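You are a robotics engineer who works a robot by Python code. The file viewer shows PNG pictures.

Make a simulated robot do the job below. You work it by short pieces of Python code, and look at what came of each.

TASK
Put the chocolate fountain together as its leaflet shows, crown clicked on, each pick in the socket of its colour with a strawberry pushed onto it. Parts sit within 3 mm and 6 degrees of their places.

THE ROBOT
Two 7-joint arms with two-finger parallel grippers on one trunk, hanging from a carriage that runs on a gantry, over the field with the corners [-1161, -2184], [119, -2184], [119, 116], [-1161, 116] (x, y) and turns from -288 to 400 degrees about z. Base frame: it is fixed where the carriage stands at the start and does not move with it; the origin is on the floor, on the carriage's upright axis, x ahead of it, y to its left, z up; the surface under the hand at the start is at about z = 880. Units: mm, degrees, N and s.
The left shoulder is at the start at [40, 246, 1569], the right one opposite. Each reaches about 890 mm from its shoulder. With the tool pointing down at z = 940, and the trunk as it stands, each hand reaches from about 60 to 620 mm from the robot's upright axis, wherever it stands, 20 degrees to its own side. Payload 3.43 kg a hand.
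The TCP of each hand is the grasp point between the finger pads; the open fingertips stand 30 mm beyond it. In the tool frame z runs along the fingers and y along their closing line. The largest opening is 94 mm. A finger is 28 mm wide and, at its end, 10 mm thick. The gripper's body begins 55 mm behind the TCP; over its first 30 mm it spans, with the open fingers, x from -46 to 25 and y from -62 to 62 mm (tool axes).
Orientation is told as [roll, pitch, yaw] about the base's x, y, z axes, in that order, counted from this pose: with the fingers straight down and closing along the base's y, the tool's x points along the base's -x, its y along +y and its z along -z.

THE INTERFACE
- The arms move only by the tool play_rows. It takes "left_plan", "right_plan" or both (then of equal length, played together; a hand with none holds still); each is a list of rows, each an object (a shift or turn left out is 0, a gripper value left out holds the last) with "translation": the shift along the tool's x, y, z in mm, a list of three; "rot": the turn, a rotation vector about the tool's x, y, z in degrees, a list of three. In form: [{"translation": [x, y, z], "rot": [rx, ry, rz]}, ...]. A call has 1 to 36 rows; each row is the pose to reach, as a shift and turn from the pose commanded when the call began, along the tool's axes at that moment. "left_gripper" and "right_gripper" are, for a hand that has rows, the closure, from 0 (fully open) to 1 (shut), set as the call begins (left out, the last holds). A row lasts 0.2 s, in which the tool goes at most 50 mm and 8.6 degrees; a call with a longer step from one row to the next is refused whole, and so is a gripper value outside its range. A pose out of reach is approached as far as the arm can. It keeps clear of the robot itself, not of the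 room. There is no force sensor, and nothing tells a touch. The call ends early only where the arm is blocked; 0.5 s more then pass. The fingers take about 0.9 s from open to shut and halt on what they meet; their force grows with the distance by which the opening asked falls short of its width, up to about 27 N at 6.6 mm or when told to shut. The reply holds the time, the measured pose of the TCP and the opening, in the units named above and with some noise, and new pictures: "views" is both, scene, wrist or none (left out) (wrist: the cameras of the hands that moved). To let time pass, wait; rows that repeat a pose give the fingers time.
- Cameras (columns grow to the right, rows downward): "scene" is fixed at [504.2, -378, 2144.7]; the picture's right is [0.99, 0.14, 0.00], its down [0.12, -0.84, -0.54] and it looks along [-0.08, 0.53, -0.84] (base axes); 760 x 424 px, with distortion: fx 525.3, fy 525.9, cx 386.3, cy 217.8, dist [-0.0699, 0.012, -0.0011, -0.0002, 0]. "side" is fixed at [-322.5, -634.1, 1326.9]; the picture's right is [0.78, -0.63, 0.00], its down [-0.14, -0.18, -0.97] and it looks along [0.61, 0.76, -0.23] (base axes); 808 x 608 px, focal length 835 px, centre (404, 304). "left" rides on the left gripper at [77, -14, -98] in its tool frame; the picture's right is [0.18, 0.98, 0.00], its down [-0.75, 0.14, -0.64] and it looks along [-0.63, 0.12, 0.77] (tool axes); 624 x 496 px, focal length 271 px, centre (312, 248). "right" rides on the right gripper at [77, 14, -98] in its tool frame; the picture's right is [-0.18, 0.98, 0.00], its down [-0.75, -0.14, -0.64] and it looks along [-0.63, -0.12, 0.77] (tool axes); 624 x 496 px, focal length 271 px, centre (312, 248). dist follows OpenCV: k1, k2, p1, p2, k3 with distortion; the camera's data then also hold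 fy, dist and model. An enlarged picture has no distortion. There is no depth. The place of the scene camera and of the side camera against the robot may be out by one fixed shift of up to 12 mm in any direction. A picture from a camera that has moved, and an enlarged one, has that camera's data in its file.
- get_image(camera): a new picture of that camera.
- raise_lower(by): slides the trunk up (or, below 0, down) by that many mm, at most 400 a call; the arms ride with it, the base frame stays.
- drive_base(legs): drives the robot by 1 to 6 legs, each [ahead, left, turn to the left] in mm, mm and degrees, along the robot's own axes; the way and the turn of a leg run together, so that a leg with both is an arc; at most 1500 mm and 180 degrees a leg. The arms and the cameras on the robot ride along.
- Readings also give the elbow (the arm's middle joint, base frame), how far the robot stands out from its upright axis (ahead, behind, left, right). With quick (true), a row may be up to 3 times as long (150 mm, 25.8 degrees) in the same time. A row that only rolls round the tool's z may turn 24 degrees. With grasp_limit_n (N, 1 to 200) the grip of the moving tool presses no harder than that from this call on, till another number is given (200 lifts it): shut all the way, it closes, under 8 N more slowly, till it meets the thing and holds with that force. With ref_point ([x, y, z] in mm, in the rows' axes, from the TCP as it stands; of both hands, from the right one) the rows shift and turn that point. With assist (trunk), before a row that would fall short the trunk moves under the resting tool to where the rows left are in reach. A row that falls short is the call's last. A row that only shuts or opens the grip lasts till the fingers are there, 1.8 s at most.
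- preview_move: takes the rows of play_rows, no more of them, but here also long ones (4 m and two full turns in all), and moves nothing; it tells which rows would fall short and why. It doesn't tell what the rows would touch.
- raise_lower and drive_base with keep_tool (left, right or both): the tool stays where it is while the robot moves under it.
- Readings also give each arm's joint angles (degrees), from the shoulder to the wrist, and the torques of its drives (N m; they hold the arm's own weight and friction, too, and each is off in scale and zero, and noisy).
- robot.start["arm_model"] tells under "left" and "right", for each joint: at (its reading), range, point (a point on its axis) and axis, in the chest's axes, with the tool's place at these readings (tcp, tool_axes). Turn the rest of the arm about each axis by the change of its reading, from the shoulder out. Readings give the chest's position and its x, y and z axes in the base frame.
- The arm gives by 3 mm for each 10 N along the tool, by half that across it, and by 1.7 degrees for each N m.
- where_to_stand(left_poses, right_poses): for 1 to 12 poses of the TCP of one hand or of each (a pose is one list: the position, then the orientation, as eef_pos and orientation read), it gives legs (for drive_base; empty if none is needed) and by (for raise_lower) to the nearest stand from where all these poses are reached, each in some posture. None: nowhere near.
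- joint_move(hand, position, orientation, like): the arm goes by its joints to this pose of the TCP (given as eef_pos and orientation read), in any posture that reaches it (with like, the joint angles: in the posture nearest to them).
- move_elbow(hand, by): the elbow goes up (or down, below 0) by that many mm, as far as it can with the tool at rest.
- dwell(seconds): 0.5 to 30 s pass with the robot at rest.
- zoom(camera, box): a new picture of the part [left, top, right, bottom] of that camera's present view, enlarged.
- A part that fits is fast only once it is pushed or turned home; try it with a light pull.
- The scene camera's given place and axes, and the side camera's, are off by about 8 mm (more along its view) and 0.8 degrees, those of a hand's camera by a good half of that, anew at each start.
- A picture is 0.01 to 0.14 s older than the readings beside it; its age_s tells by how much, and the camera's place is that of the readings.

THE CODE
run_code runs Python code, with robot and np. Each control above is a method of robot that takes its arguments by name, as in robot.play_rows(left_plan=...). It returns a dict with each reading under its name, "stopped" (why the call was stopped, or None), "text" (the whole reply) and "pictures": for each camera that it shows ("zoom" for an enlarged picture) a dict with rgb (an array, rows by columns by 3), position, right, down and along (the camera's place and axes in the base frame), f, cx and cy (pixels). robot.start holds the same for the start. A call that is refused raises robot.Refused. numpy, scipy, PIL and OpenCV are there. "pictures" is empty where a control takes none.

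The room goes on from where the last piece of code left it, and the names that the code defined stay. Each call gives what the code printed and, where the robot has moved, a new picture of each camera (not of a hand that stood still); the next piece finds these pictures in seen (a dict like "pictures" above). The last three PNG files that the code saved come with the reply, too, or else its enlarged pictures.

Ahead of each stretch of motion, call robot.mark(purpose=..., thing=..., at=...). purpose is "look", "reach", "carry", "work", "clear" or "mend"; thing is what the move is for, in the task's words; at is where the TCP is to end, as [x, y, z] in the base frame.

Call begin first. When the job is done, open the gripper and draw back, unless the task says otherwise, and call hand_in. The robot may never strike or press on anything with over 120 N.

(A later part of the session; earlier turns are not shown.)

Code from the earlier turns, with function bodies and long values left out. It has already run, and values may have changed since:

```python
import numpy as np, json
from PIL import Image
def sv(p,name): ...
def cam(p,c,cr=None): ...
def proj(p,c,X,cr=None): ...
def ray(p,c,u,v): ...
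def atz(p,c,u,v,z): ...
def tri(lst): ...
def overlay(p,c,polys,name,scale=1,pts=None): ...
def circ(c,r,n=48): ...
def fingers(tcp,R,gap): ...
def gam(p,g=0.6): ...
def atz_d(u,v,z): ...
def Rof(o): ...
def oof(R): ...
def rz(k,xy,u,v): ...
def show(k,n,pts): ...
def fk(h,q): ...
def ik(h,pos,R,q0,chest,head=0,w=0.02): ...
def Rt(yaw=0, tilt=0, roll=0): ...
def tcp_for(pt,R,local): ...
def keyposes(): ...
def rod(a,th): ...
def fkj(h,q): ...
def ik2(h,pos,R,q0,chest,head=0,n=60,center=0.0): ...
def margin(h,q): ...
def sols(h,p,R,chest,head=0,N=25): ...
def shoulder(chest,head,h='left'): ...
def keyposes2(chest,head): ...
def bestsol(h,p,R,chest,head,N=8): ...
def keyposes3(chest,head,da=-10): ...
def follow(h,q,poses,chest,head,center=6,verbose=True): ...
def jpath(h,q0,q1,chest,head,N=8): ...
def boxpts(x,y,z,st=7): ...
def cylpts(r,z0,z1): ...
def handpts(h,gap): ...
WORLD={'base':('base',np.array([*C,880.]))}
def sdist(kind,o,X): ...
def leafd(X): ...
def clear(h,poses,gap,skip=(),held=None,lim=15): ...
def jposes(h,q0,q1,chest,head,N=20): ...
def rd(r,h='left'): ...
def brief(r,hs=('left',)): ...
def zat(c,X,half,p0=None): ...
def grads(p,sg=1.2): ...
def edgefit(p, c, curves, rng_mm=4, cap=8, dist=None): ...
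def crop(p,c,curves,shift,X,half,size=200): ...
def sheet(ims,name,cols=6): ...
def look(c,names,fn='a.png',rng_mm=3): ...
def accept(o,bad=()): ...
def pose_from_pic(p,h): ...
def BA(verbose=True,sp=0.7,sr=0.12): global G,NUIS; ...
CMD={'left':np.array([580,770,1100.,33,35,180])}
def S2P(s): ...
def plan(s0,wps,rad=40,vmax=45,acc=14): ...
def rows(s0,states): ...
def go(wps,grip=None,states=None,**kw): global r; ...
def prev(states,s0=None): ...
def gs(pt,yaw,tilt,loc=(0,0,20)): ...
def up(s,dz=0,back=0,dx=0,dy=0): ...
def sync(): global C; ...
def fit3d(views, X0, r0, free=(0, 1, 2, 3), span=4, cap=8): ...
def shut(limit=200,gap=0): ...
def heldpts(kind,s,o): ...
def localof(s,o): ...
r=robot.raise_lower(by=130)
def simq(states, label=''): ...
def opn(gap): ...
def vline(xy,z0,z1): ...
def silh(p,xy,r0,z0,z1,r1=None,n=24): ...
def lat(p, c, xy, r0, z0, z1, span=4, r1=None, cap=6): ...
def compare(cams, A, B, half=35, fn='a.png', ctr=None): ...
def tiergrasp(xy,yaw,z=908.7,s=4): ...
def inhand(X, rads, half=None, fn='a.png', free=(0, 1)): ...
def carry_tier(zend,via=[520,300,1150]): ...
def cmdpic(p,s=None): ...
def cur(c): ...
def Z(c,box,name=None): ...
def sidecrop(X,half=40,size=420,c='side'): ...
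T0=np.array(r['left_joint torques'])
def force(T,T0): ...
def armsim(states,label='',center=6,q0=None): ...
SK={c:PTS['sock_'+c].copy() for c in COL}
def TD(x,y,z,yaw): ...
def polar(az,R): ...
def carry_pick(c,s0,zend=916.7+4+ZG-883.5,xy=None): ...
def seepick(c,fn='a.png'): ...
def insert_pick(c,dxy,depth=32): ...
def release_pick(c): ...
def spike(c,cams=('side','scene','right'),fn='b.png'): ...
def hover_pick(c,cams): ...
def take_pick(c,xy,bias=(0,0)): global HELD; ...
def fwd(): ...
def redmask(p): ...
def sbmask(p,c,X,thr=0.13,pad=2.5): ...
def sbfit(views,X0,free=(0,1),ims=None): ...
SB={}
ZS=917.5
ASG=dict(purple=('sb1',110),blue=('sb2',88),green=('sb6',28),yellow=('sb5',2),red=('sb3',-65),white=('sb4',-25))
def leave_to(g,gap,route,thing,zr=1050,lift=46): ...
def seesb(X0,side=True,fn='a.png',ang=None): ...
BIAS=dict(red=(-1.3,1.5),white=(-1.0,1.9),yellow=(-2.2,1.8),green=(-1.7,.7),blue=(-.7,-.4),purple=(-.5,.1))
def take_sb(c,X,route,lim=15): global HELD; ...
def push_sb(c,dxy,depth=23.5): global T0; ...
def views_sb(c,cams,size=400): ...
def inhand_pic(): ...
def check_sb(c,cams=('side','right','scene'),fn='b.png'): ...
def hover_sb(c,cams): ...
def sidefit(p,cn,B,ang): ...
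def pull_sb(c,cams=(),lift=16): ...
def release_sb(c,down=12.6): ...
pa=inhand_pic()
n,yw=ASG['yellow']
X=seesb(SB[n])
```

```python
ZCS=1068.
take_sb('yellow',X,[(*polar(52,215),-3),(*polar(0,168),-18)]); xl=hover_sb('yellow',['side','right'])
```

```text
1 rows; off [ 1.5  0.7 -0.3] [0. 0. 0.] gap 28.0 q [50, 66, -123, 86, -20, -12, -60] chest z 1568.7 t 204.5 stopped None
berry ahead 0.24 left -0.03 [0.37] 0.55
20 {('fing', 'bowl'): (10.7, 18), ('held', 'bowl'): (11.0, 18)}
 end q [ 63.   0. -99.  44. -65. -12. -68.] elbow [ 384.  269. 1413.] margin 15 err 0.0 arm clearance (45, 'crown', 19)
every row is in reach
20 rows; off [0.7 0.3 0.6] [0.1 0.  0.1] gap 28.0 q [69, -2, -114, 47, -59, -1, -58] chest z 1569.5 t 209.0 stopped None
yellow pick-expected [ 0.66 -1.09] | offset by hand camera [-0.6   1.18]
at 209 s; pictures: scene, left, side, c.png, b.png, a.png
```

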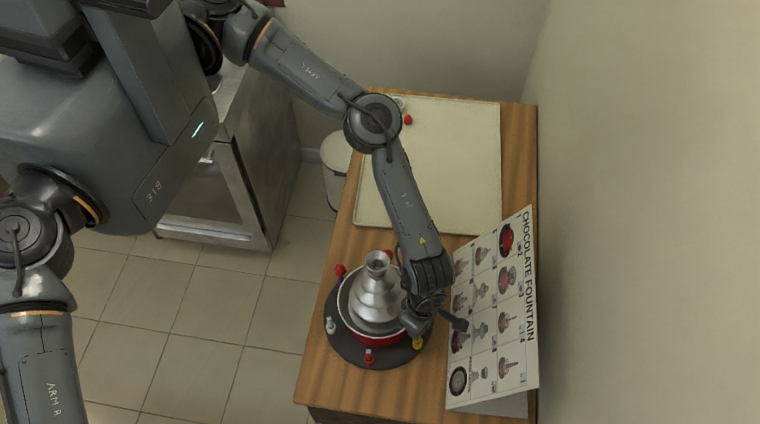

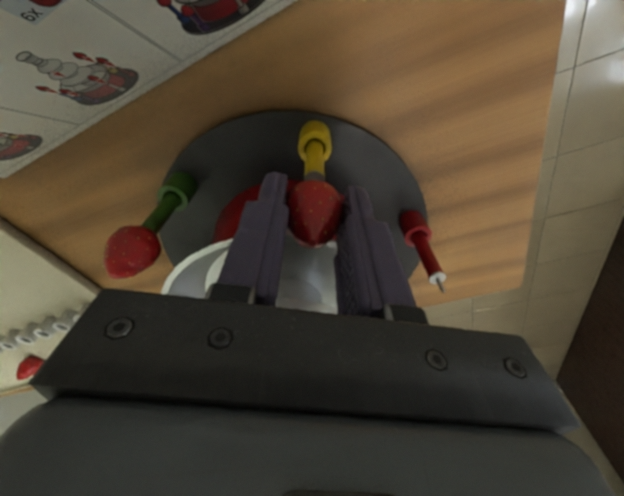

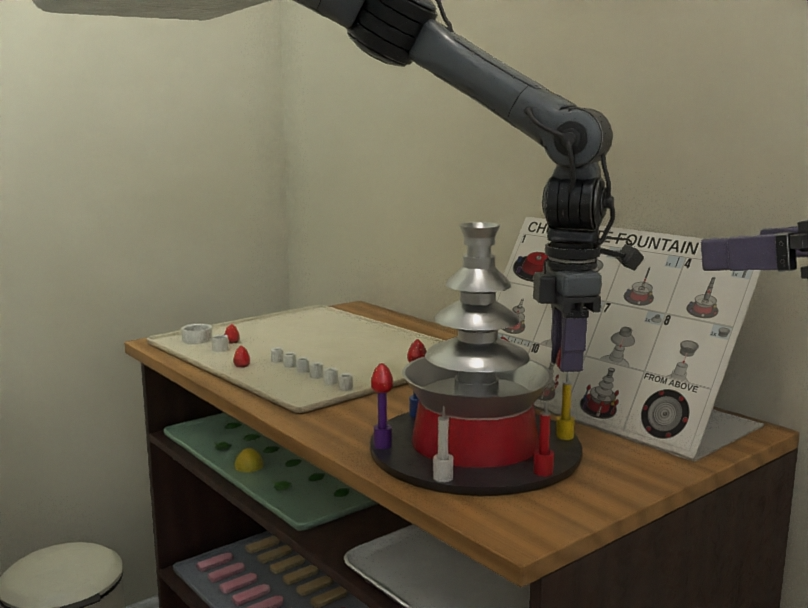

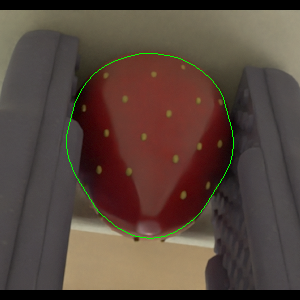

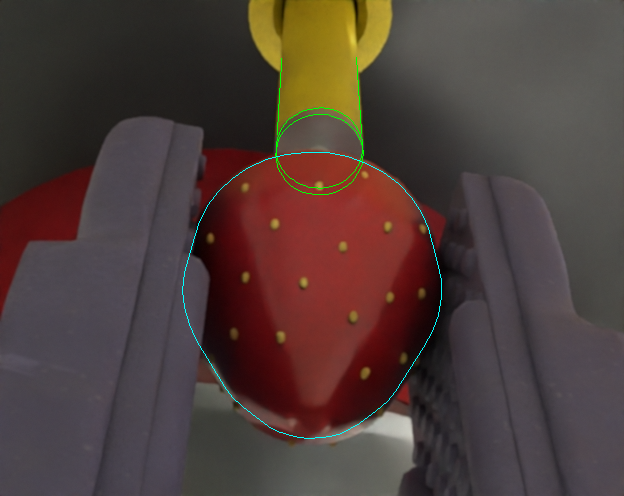

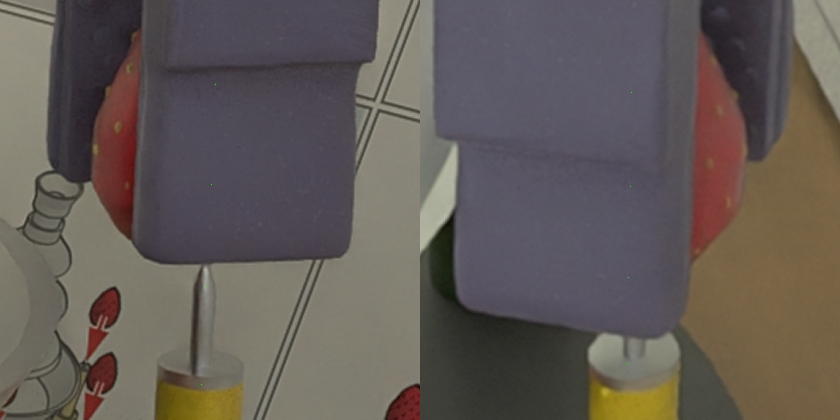

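```python
def push_and_pull(c,dxy,cams,depth=23.3):
    push_sb(c,dxy,depth)
    X=np.array([*SK[c][:2],985.]); sheet([Image.fromarray(inhand_pic()['rgb'])]+[sidecrop(X,30,496,k) for k in cams],'a.png')
    dz=rd(r)[0][2]-CMD['left'][2]; fz=force(r['left_joint torques'],T0)[2]
    assert dz<6.5 and 5<fz<19,(dz,fz)
    pull_sb(c,cams,15)
push_and_pull('yellow',[.7,-1.3],('side','right'))
```

```text
5 rows; off [ 2.4 -1.   3.6] [0.1 0.  0.1] gap 28.0 q [66, -5, -116, 40, -57, 1, -61] chest z 1569.7 t 210.4 stopped None
force [ 0.2 -0.  10.5]
2 rows; off [ 1.3  0.5 -1.4] [0.1 0.  0.1] gap 27.9 q [68, -3, -115, 44, -58, 0, -60] chest z 1569.4 t 211.1 stopped None
force [ 0.4 -0.2 -0.7]
at 211 s; pictures: scene, left, side, a.png, c.png
```

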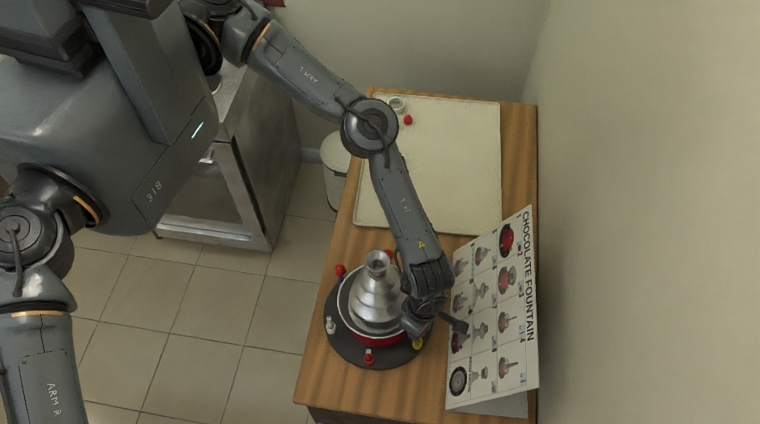

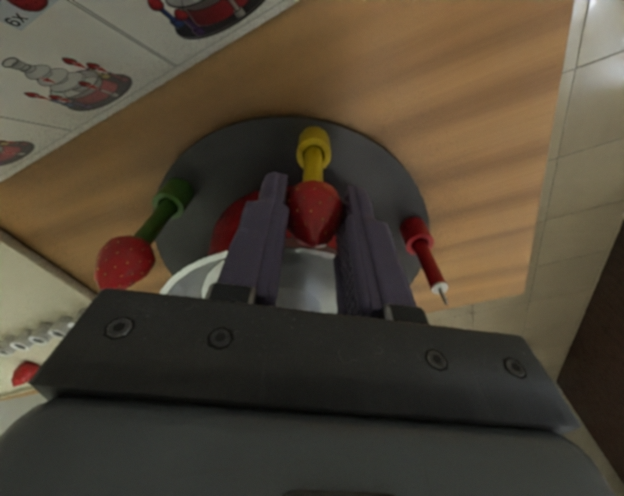

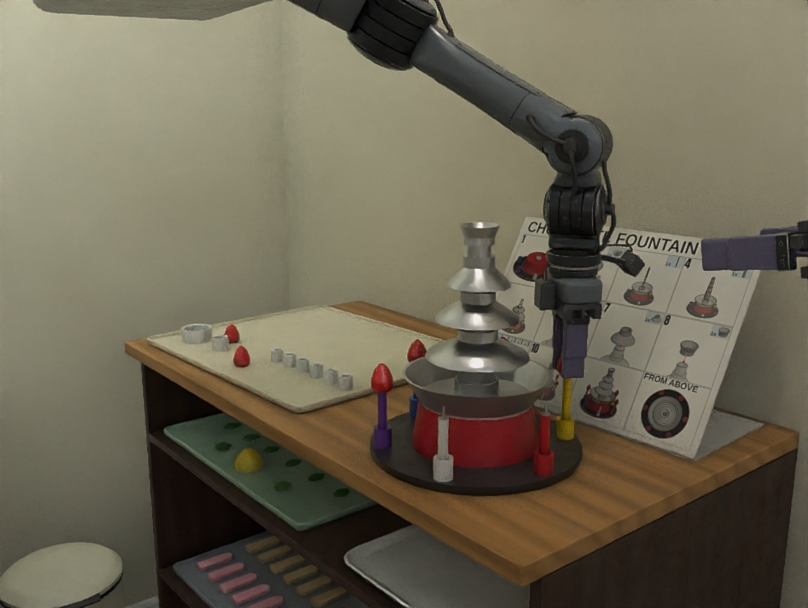

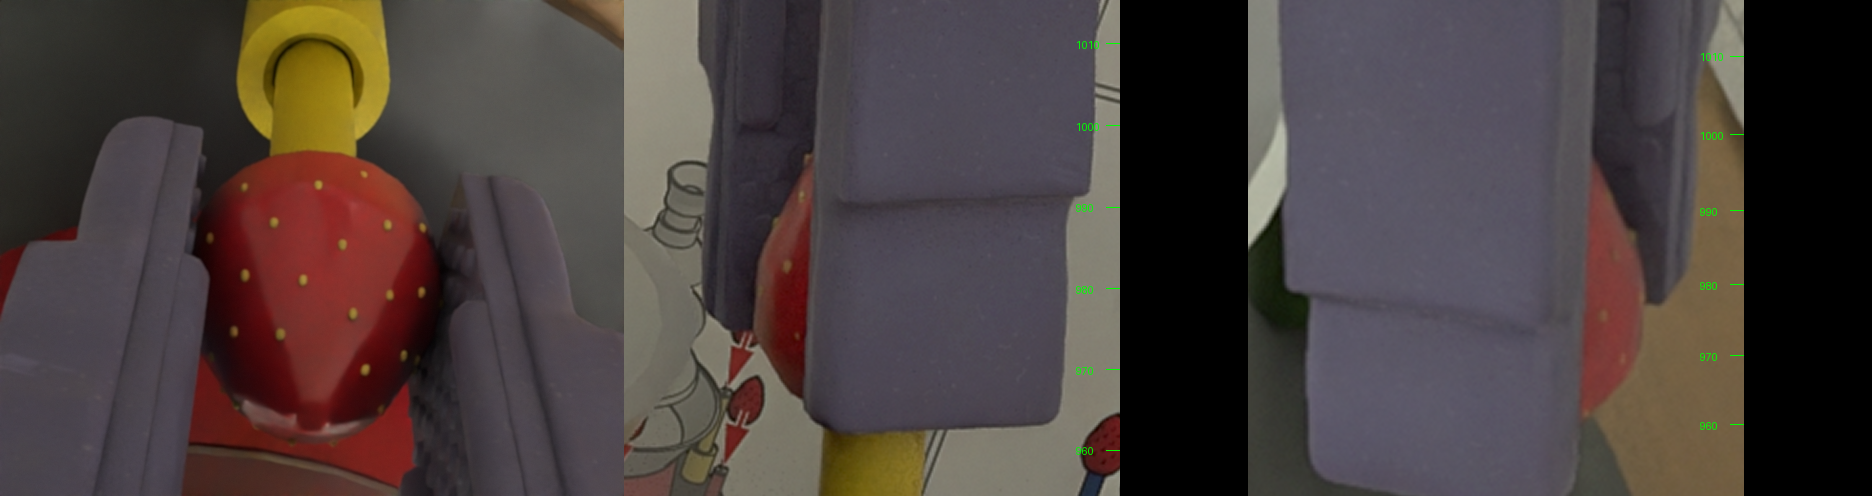

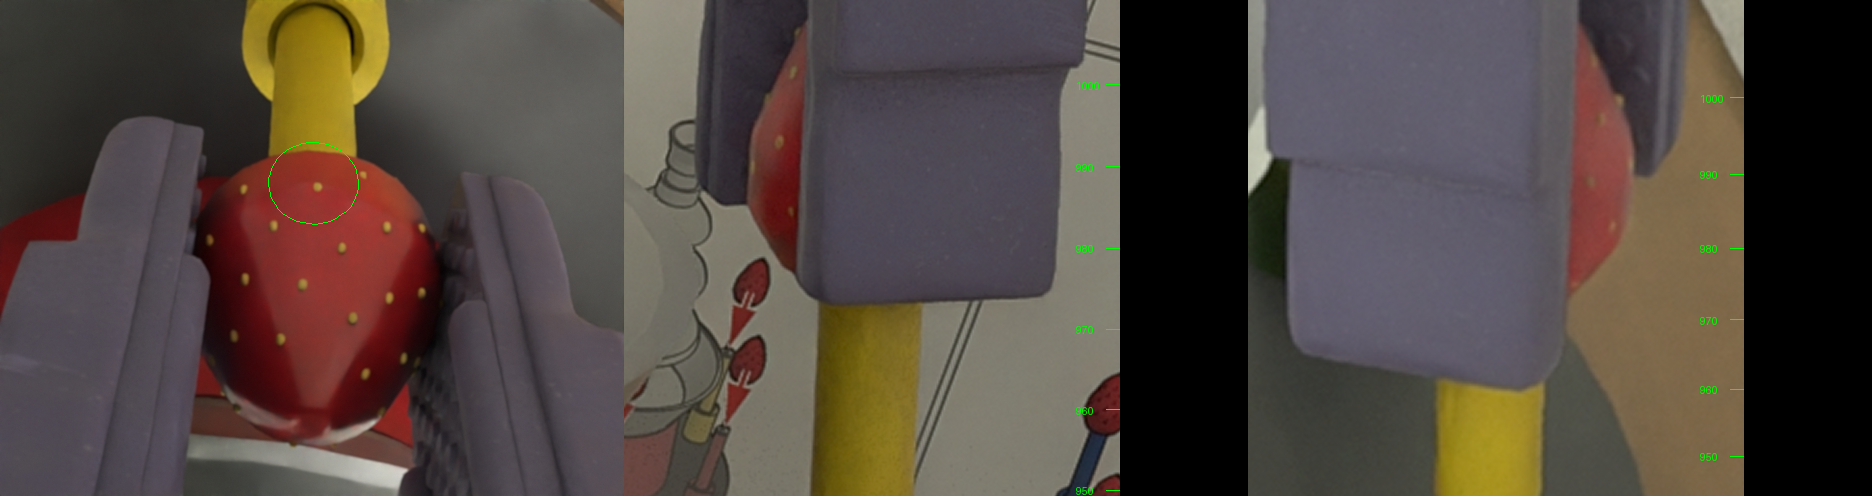

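```python
release_sb('yellow',11.8)
n,yw=ASG['red']
leave_to(TD(*SB[n][:2],ZS,yw),42,[(*polar(0,168),-20),(*polar(52,215),-22)],'strawberry',zr=1068,lift=40)
X=seesb(SB[n]); check_sb('yellow')
```

```text
2 rows; off [ 0.6 -0.1  0.6] [0.1 0.2 0.1] gap 27.9 q [66, -5, -116, 40, -58, 1, -61] chest z 1569.6 t 211.8 stopped None
force [-0.7  1.1  5.3]
1 rows; off [ 0.1 -0.8 -1.6] [0.2 0.1 0.1] gap 42.1 q [66, -5, -116, 40, -57, 1, -61] chest z 1569.4 t 212.6 stopped None
22 {('fing', 'bowl'): (12.6, 0), ('fing', 'sb5'): (7.6, 0), ('fing', 'sb3'): (6.2, 21), ('fing', 'tray'): (3.5, 21)}
 end q [  32.   69.  -96.   71.  -27.   -1. -142.] elbow [ 222.  638. 1439.] margin 16 err 0.0 arm clearance (46, 'crown', 0)
every row is in reach
22 rows; off [ 0.5  0.7 -1.4] [ 0.2 -0.   0.2] gap 42.1 q [50, 67, -124, 72, -18, 2, -132] chest z 1568.1 t 217.5 stopped None
berry ahead -0.28 left -0.02 [0.15] 0.33
at 217 s; pictures: scene, left, side, a.png, b.png
```

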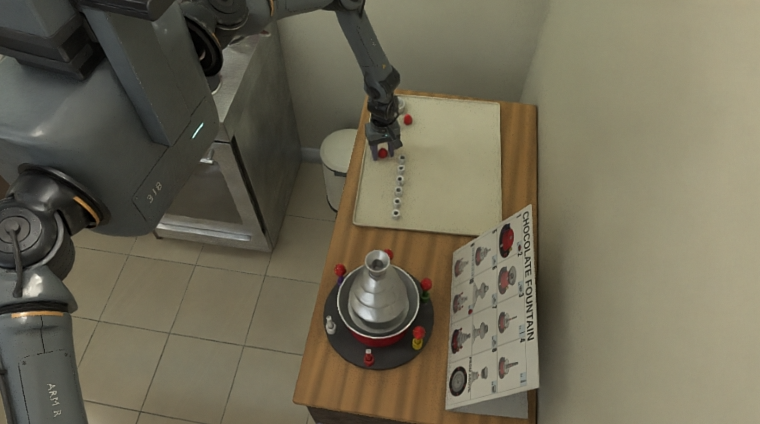

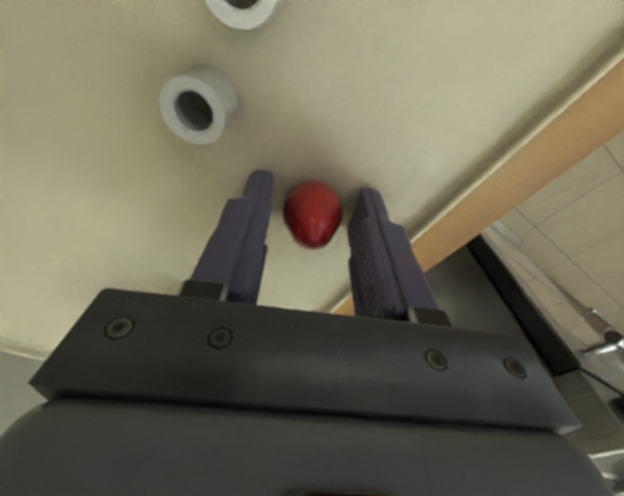

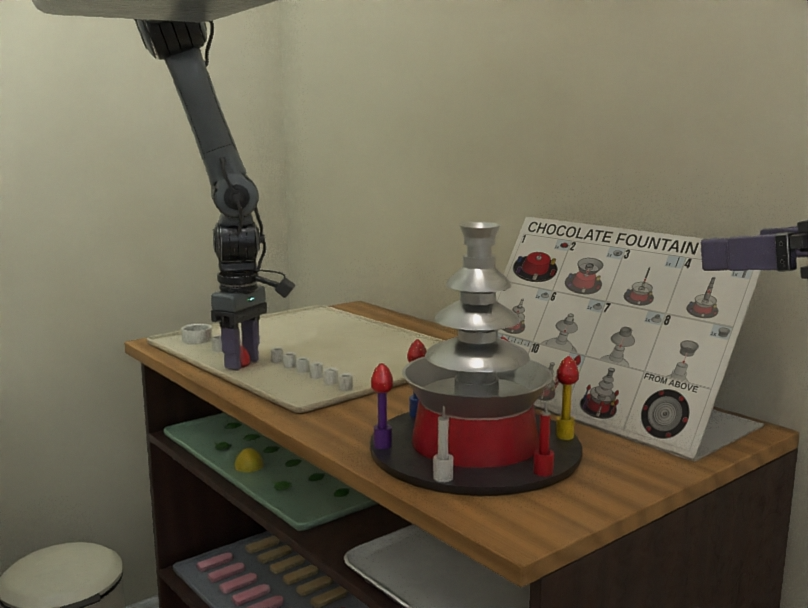

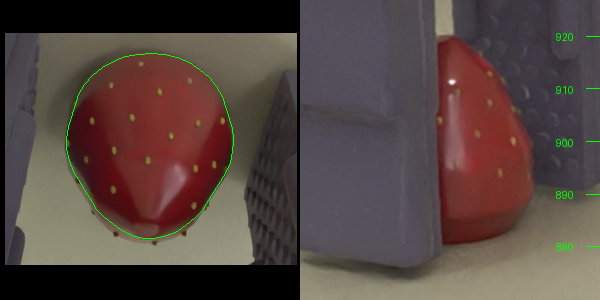

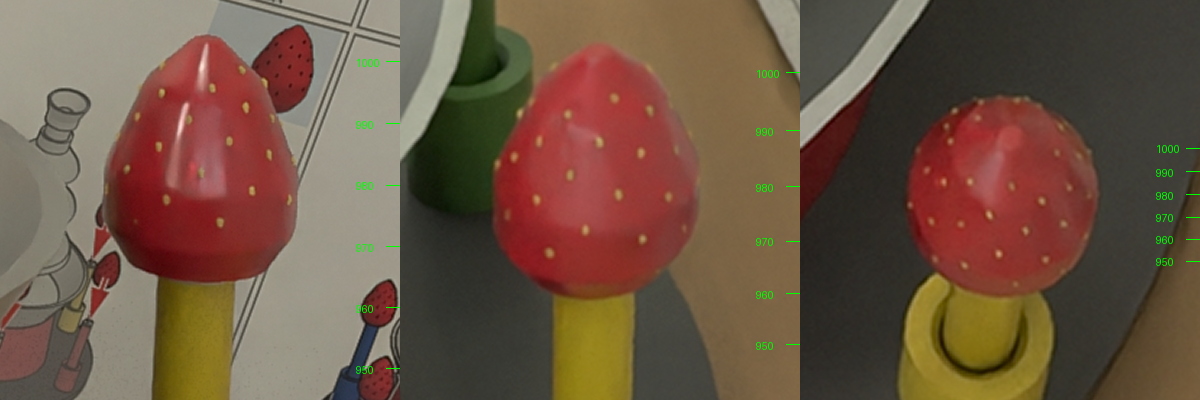

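```python
BIAS['red']=(-.9,.9)
take_sb('red',X,[(*polar(140,225),-85),(*polar(205,190),-90),(*polar(250,155),-91)]); xl=hover_sb('red',['side','right'])
```

```text
1 rows; off [ 0.1 -1.  -1.3] [ 0.1 -0.  -0.2] gap 28.7 q [50, 67, -124, 72, -18, 2, -132] chest z 1568.1 t 218.7 stopped None
berry ahead -1.18 left -0.39 [0.28] 0.51
24 {('fing', 'bowl'): (13.6, 22), ('held', 'bowl'): (12.2, 22)}
 end q [  64.   -4. -107.   61.  -64.  -15. -106.] elbow [ 376.  247. 1413.] margin 8 err 0.0 arm clearance (48, 'crown', 23)
every row is in reach
24 rows; off [0.1 0.2 1.1] [ 0.2 -0.1  0.3] gap 28.7 q [67, -5, -113, 62, -62, -11, -102] chest z 1567.4 t 224.0 stopped None
red pick-expected [-0.58  0.41] | offset by hand camera [ 0.68 -0.42]
at 224 s; pictures: scene, left, side, c.png, b.png, a.png
```

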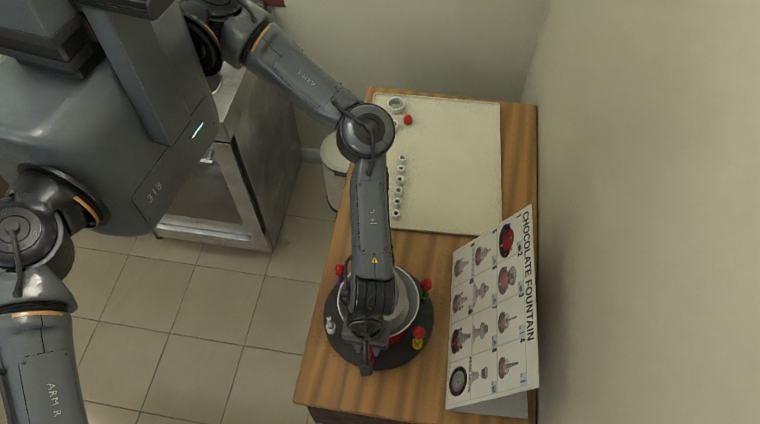

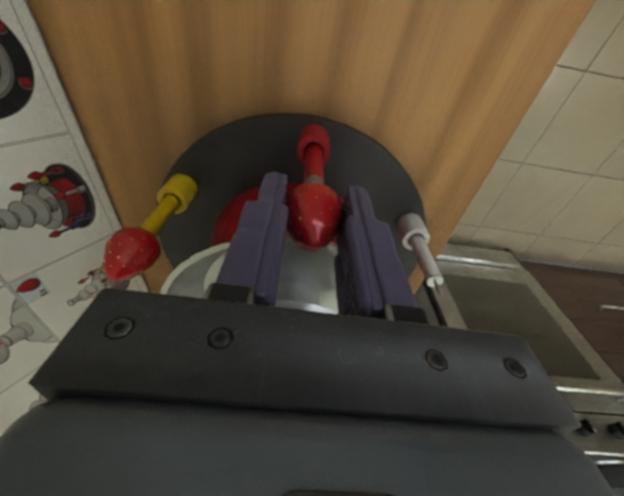

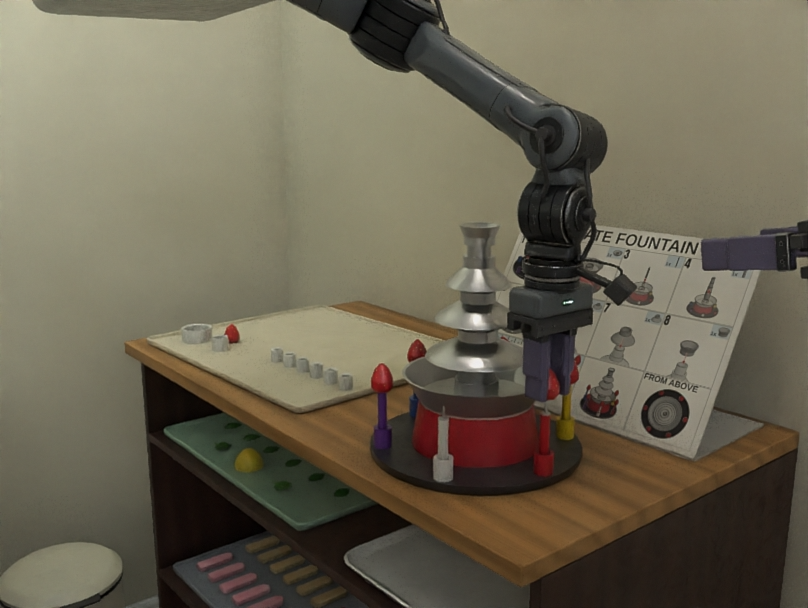

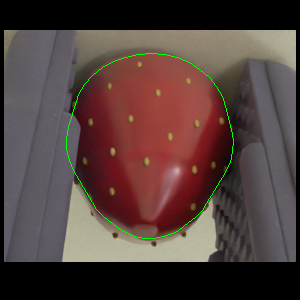

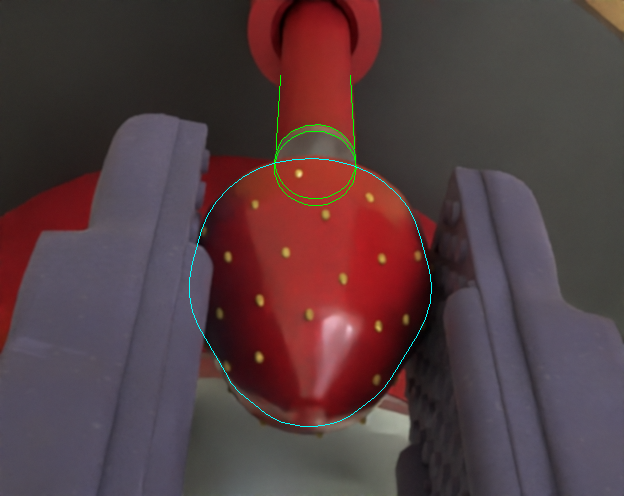

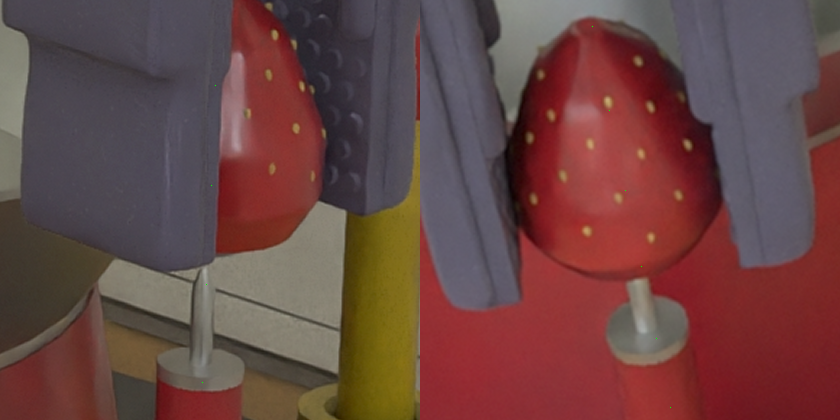

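```python
push_and_pull('red',[-.2,1.5],('side','right'),23.8)
```

```text
5 rows; off [-0.3 -2.   2.4] [ 0.2 -0.   0.2] gap 28.7 q [65, -7, -114, 58, -60, -10, -104] chest z 1567.6 t 225.3 stopped None
force [-1.6  0.4 11.9]
2 rows; off [ 1.1 -1.4 -0.7] [ 0.2 -0.1  0.3] gap 28.7 q [66, -6, -114, 60, -61, -11, -103] chest z 1567.3 t 226.1 stopped None
force [-0.2  0.6 -0.5]
at 226 s; pictures: scene, left, side, a.png, c.png
```

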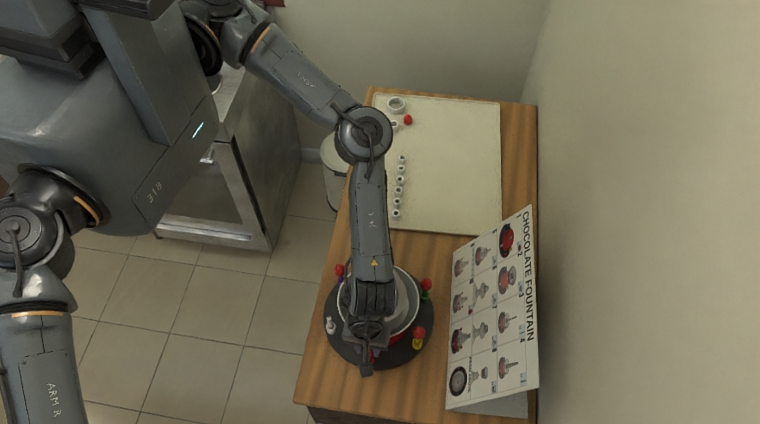

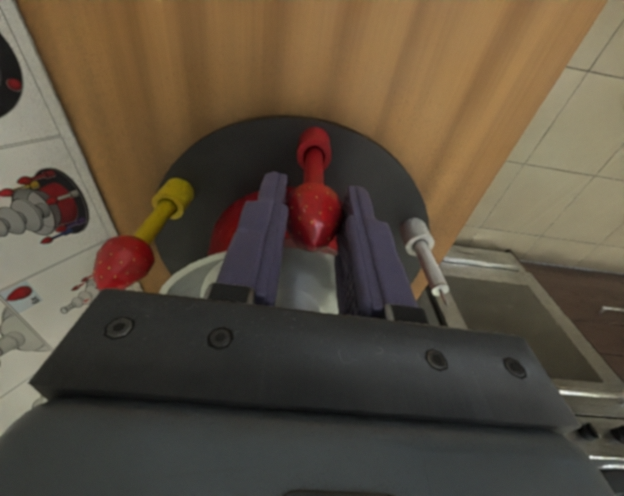

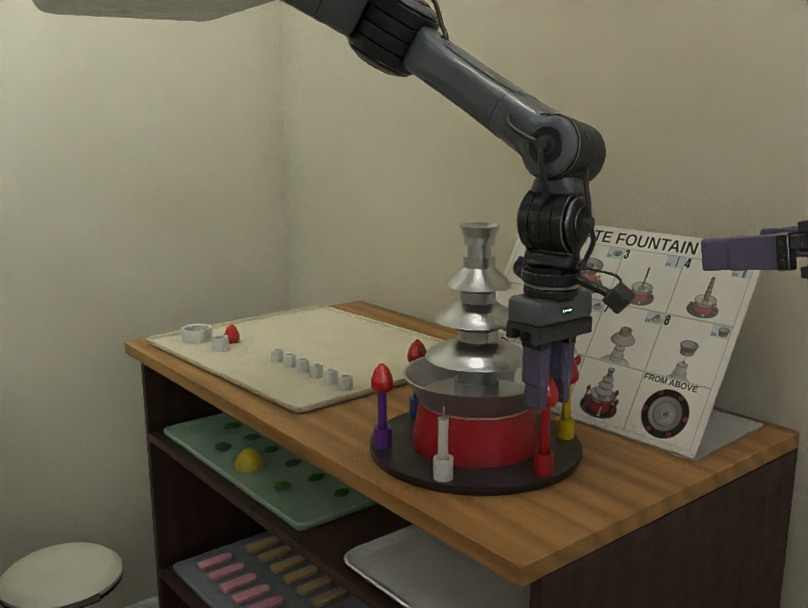

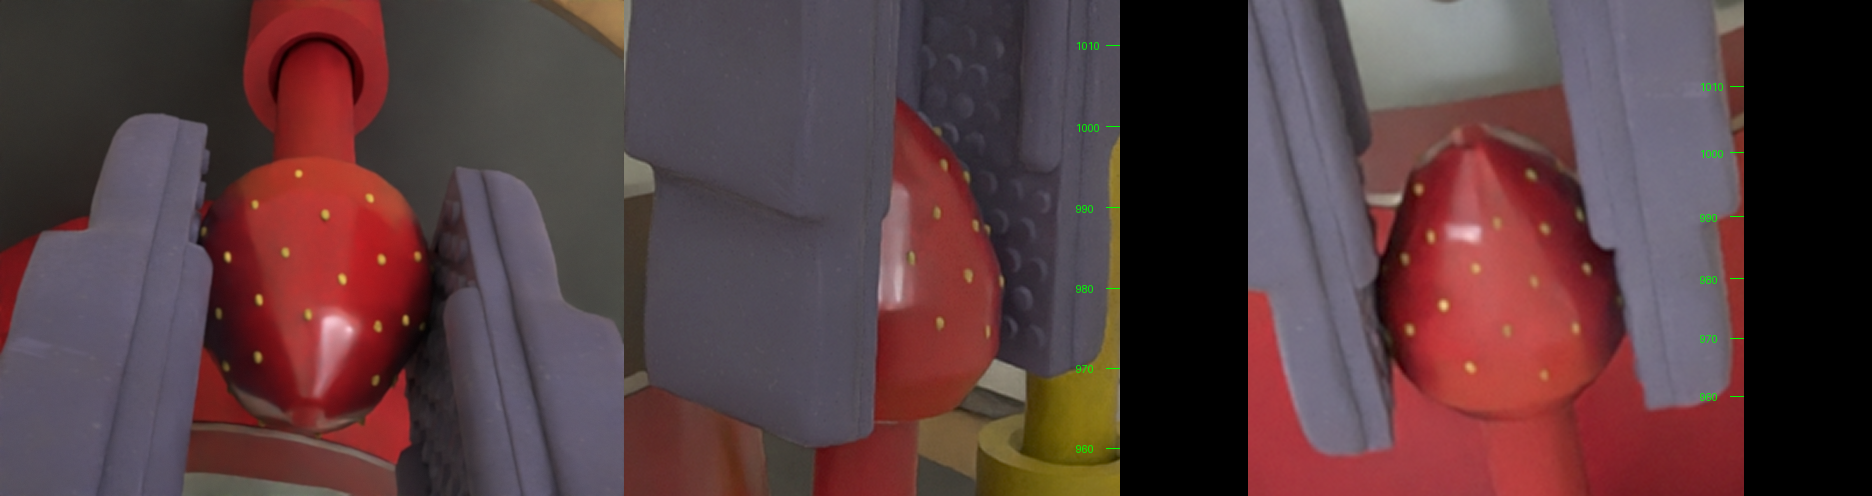

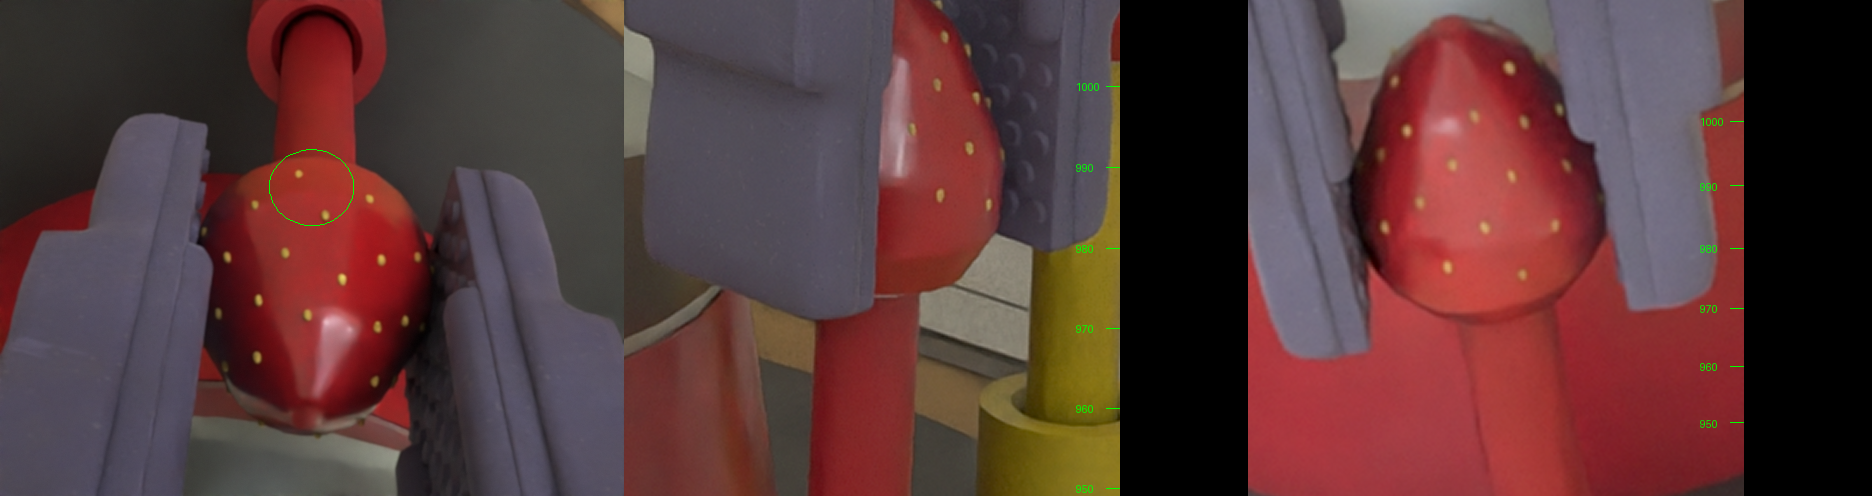

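```python
import inspect
print(CMD['left'], ASG, BIAS, SB)
for yw in range(-60,70,10):
    print(yw, clear('left',[S2P(TD(*SB['sb4'][:2],ZS,yw))],42,skip=['sb4'],lim=14))
```

```text
[ 418.16600831   -4.14965061 1012.2         -91.46034467    0.
  180.        ] {'purple': ('sb1', 110), 'blue': ('sb2', 88), 'green': ('sb6', 28), 'yellow': ('sb5', 2), 'red': ('sb3', -65), 'white': ('sb4', -25)} {'red': (-0.9, 0.9), 'white': (-1.0, 1.9), 'yellow': (-2.2, 1.8), 'green': (-1.7, 0.7), 'blue': (-0.7, -0.4), 'purple': (-0.5, 0.1)} {'sb1': array([351.6318916 , 426.31687144, 883.54038035]), 'sb2': array([341.35898662, 475.02443493, 883.48494958]), 'sb5': array([322.79045188, 543.23295668, 883.84415762]), 'sb3': array([350.84201849, 634.84321104, 883.39074283]), 'sb6': array([503.1893128 , 615.1840448 , 883.69314862]), 'sb4': array([408.82243678, 782.62331426, 884.05482096])}
-60 {('fing', 'tray'): (3.5, 0), ('fing', 'aholder'): (4.0, 0)}
-50 {('fing', 'tray'): (3.5, 0), ('fing', 'aholder'): (4.0, 0)}
-40 {('fing', 'tray'): (3.5, 0), ('fing', 'aholder'): (4.0, 0)}
-30 {('fing', 'tray'): (3.5, 0), ('fing', 'aholder'): (3.7, 0)}
-20 {('fing', 'tray'): (3.5, 0), ('fing', 'aholder'): (4.0, 0)}
-10 {('fing', 'tray'): (3.5, 0), ('fing', 'aholder'): (7.4, 0), ('fing', 'ring'): (13.8, 0)}
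0 {('fing', 'tray'): (3.5, 0), ('fing', 'aholder'): (12.7, 0), ('fing', 'ring'): (8.6, 0)}
10 {('fing', 'tray'): (3.5, 0), ('fing', 'ring'): (5.5, 0)}
20 {('fing', 'tray'): (3.5, 0), ('fing', 'ring'): (4.7, 0)}
30 {('fing', 'tray'): (3.5, 0), ('fing', 'ring'): (5.7, 0)}
40 {('fing', 'tray'): (3.5, 0), ('fing', 'ring'): (6.3, 0)}
50 {('fing', 'tray'): (3.5, 0), ('fing', 'ring'): (5.4, 0)}
60 {('fing', 'tray'): (3.5, 0), ('fing', 'ring'): (4.7, 0)}
at 226 s; pictures: none, as the robot has not moved
```

```python
for yw in (-8,-6,-4,-3,-2):
    print(yw, clear('left',[S2P(TD(*SB['sb4'][:2],ZS,yw))],42,skip=['sb4'],lim=20))
print({k:v for k,v in WORLD.items()})
p=robot.get_image(camera='scene')['pictures']['scene']; Image.fromarray(p['rgb']).save('a.png')
sheet([sidecrop(SB['sb4']+[0,0,15],110,600,'scene')],'b.png')
```

```text
-8 {('fing', 'tray'): (3.5, 0), ('fing', 'aholder'): (8.5, 0), ('fing', 'ring'): (12.6, 0)}
-6 {('fing', 'tray'): (3.5, 0), ('fing', 'aholder'): (9.6, 0), ('fing', 'ring'): (11.5, 0)}
-4 {('fing', 'tray'): (3.5, 0), ('fing', 'aholder'): (10.6, 0), ('fing', 'ring'): (10.5, 0)}
-3 {('fing', 'tray'): (3.5, 0), ('fing', 'aholder'): (11.1, 0), ('fing', 'ring'): (10.0, 0)}
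-2 {('fing', 'tray'): (3.5, 0), ('fing', 'aholder'): (11.7, 0), ('fing', 'ring'): (9.5, 0)}
{'base': ('base', array([422.45896718, 118.69711765, 880.        ])), 'tower': ('tower', array([422.45896718, 118.69711765, 956.        ])), 'bowl': ('bowl', array([422.45896718, 118.69711765, 949.        ])), 'tierL': ('tierL', array([ 422.6,  118.1, 1008.5])), 'tierM': ('tierM', array([ 422.3,  117.7, 1059. ])), 'tierS': ('tierS', array([ 422.3,  117.8, 1104.2])), 'crown': ('crown', array([ 421.9,  118.6, 1157. ])), 'aholder': ('aholder', array([366.46288385, 748.6841209 , 883.5       ])), 'ring': ('ring', array([363.36616411, 838.27274413, 883.5       ])), 'p_green': ('pick', array([530.3653555 , 178.68801342, 890.5       ])), 'h_green': ('holder', array([422.40398363, 420.51012373, 883.5       ])), 's_green': ('sock', array([531.65815467, 177.89437362, 891.        ])), 'p_purple': ('pick', array([315.5916132 , 184.30478436, 890.5       ])), 'h_purple': ('holder', array([420.49727812, 460.40790228, 883.5       ])), 's_purple': ('sock', array([316.50046331, 183.76595702, 891.        ])), 'p_red': ('pick', array([417.94616155,  -3.86686193, 890.5       ])), 'h_red': ('holder', array([418.59119827, 500.28713902, 883.5       ])), 's_red': ('sock', array([419.29616155,  -5.36686193, 891.        ])), 'p_white': ('pick', array([311.91977892,  61.35566133, 890.5       ])), 'h_white': ('holder', array([416.31788733, 539.94058004, 883.5       ])), 's_white': ('sock', array([313.30867789,  59.53327626, 891.        ])), 'p_blue': ('pick', array([425.28281605, 242.33448047, 890.5       ])), 'h_blue': ('holder', array([414.72285749, 580.21758435, 883.5       ])), 's_blue': ('sock', array([425.85481004, 242.93916393, 891.        ])), 'p_yellow': ('pick', array([526.02237924,  55.50138668, 890.5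       ])), 'h_yellow': ('holder', array([413.13683094, 620.56673297, 883.5       ])), 's_yellow': ('sock', array([528.47237924,  53.75138668, 891.        ])), 'sb1': ('sb', array([316.44784398, 183.42981198, 967.6       ])), 'sb2': ('sb', array([424.83727949, 243.79778235, 967.6       ])), 'sb5': ('sb', array([526.7693565 ,  54.37576208, 967.6       ])), 'sb3': ('sb', array([350.84201849, 634.84321104, 883.39074283])), 'sb6': ('sb', array([531.43086332, 178.74642027, 967.6       ])), 'sb4': ('sb', array([408.82243678, 782.62331426, 884.05482096]))}
at 226 s; pictures: a.png, b.png
```

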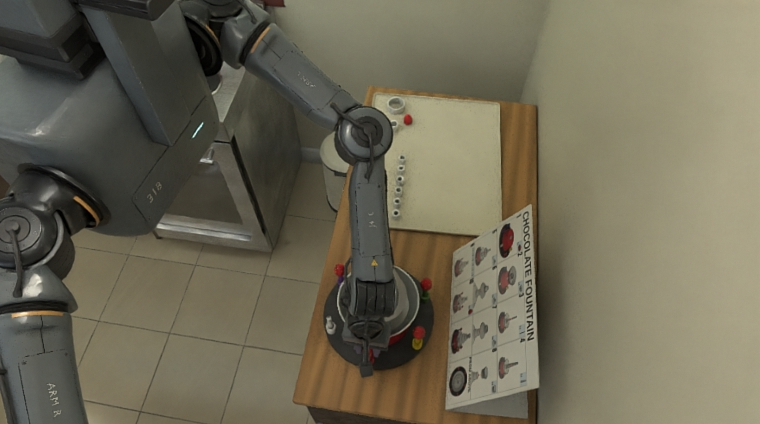

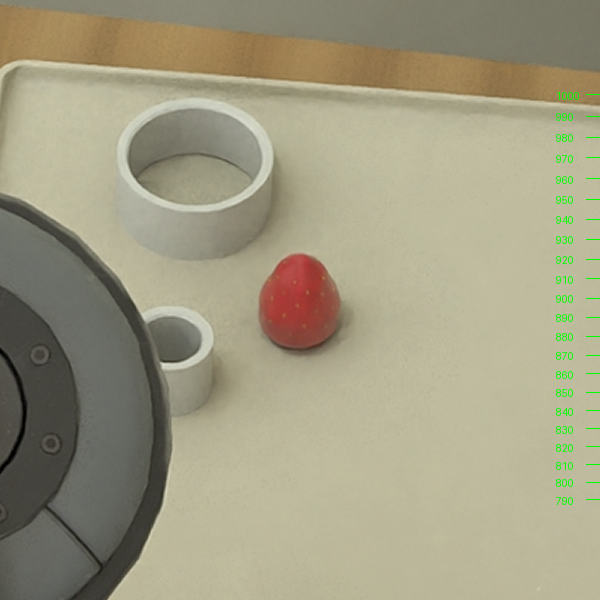

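```python
release_sb('red',11.6)
ASG['white']=('sb4',-4)
leave_to(TD(*SB['sb4'][:2],ZS,-4),42,[(*polar(250,155),-91),(*polar(205,190),-90),(*polar(140,225),-65)],'strawberry',zr=1068,lift=40)
X=seesb(SB['sb4']); check_sb('red')
```

```text
2 rows; off [ 0.6  0.2 -0.2] [ 0.1 -0.2  0.3] gap 28.7 q [65, -6, -114, 58, -59, -11, -104] chest z 1567.4 t 226.8 stopped None
force [ 1.  -0.8  0.6]
1 rows; off [ 0.6  0.4 -0.3] [ 0.1 -0.3 -0.2] gap 42.7 q [65, -6, -114, 58, -59, -11, -105] chest z 1567.3 t 227.5 stopped None
28 {('fing', 'bowl'): (12.8, 0), ('fing', 'sb3'): (7.6, 0), ('fing', 'aholder'): (10.6, 26), ('fing', 'ring'): (10.5, 27), ('fing', 'sb4'): (6.2, 27), ('fing', 'tray'): (3.5, 27)}
 end q [  33.   48. -130.   12.   -1.   43.  -59.] elbow [ 229.  541. 1322.] margin 10 err 25.4 arm clearance (45, 'crown', 0)
left hand would fall short: row 28 (row 28: the arm is stretched; short by 5.0 mm and 0.0 degrees; the last pose is in reach with the trunk moved by -100.0 mm; with assist the robot looks for a place from which the rows are in reach)
Traceback (most recent call last):
  File "code105", line 3, in <module>
    leave_to(TD(*SB['sb4'][:2],ZS,-4),42,[(*polar(250,155),-91),(*polar(205,190),-90),(*polar(140,225),-65)],'strawberry',zr=1068,lift=40)
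    ~~~~~~~~^^^^^^^^^^^^^^^^^^^^^^^^^^^^^^^^^^^^^^^^^^^^^^^^^^^^^^^^^^^^^^^^^^^^^^^^^^^^^^^^^^^^^^^^^^^^^^^^^^^^^^^^^^^^^^^^^^^^^^^^^^^^^^
  File "code84", line 15, in leave_to
    assert t.startswith('every') and min([v[0] for k,v in cl.items() if k[1]!='tray']+[99])>3.5
           ^^^^^^^^^^^^^^^^^^^^^^^^^^^^^^^^^^^^^^^^^^^^^^^^^^^^^^^^^^^^^^^^^^^^^^^^^^^^^^^^^^^^
AssertionError
at 228 s; pictures: scene, left, side
```

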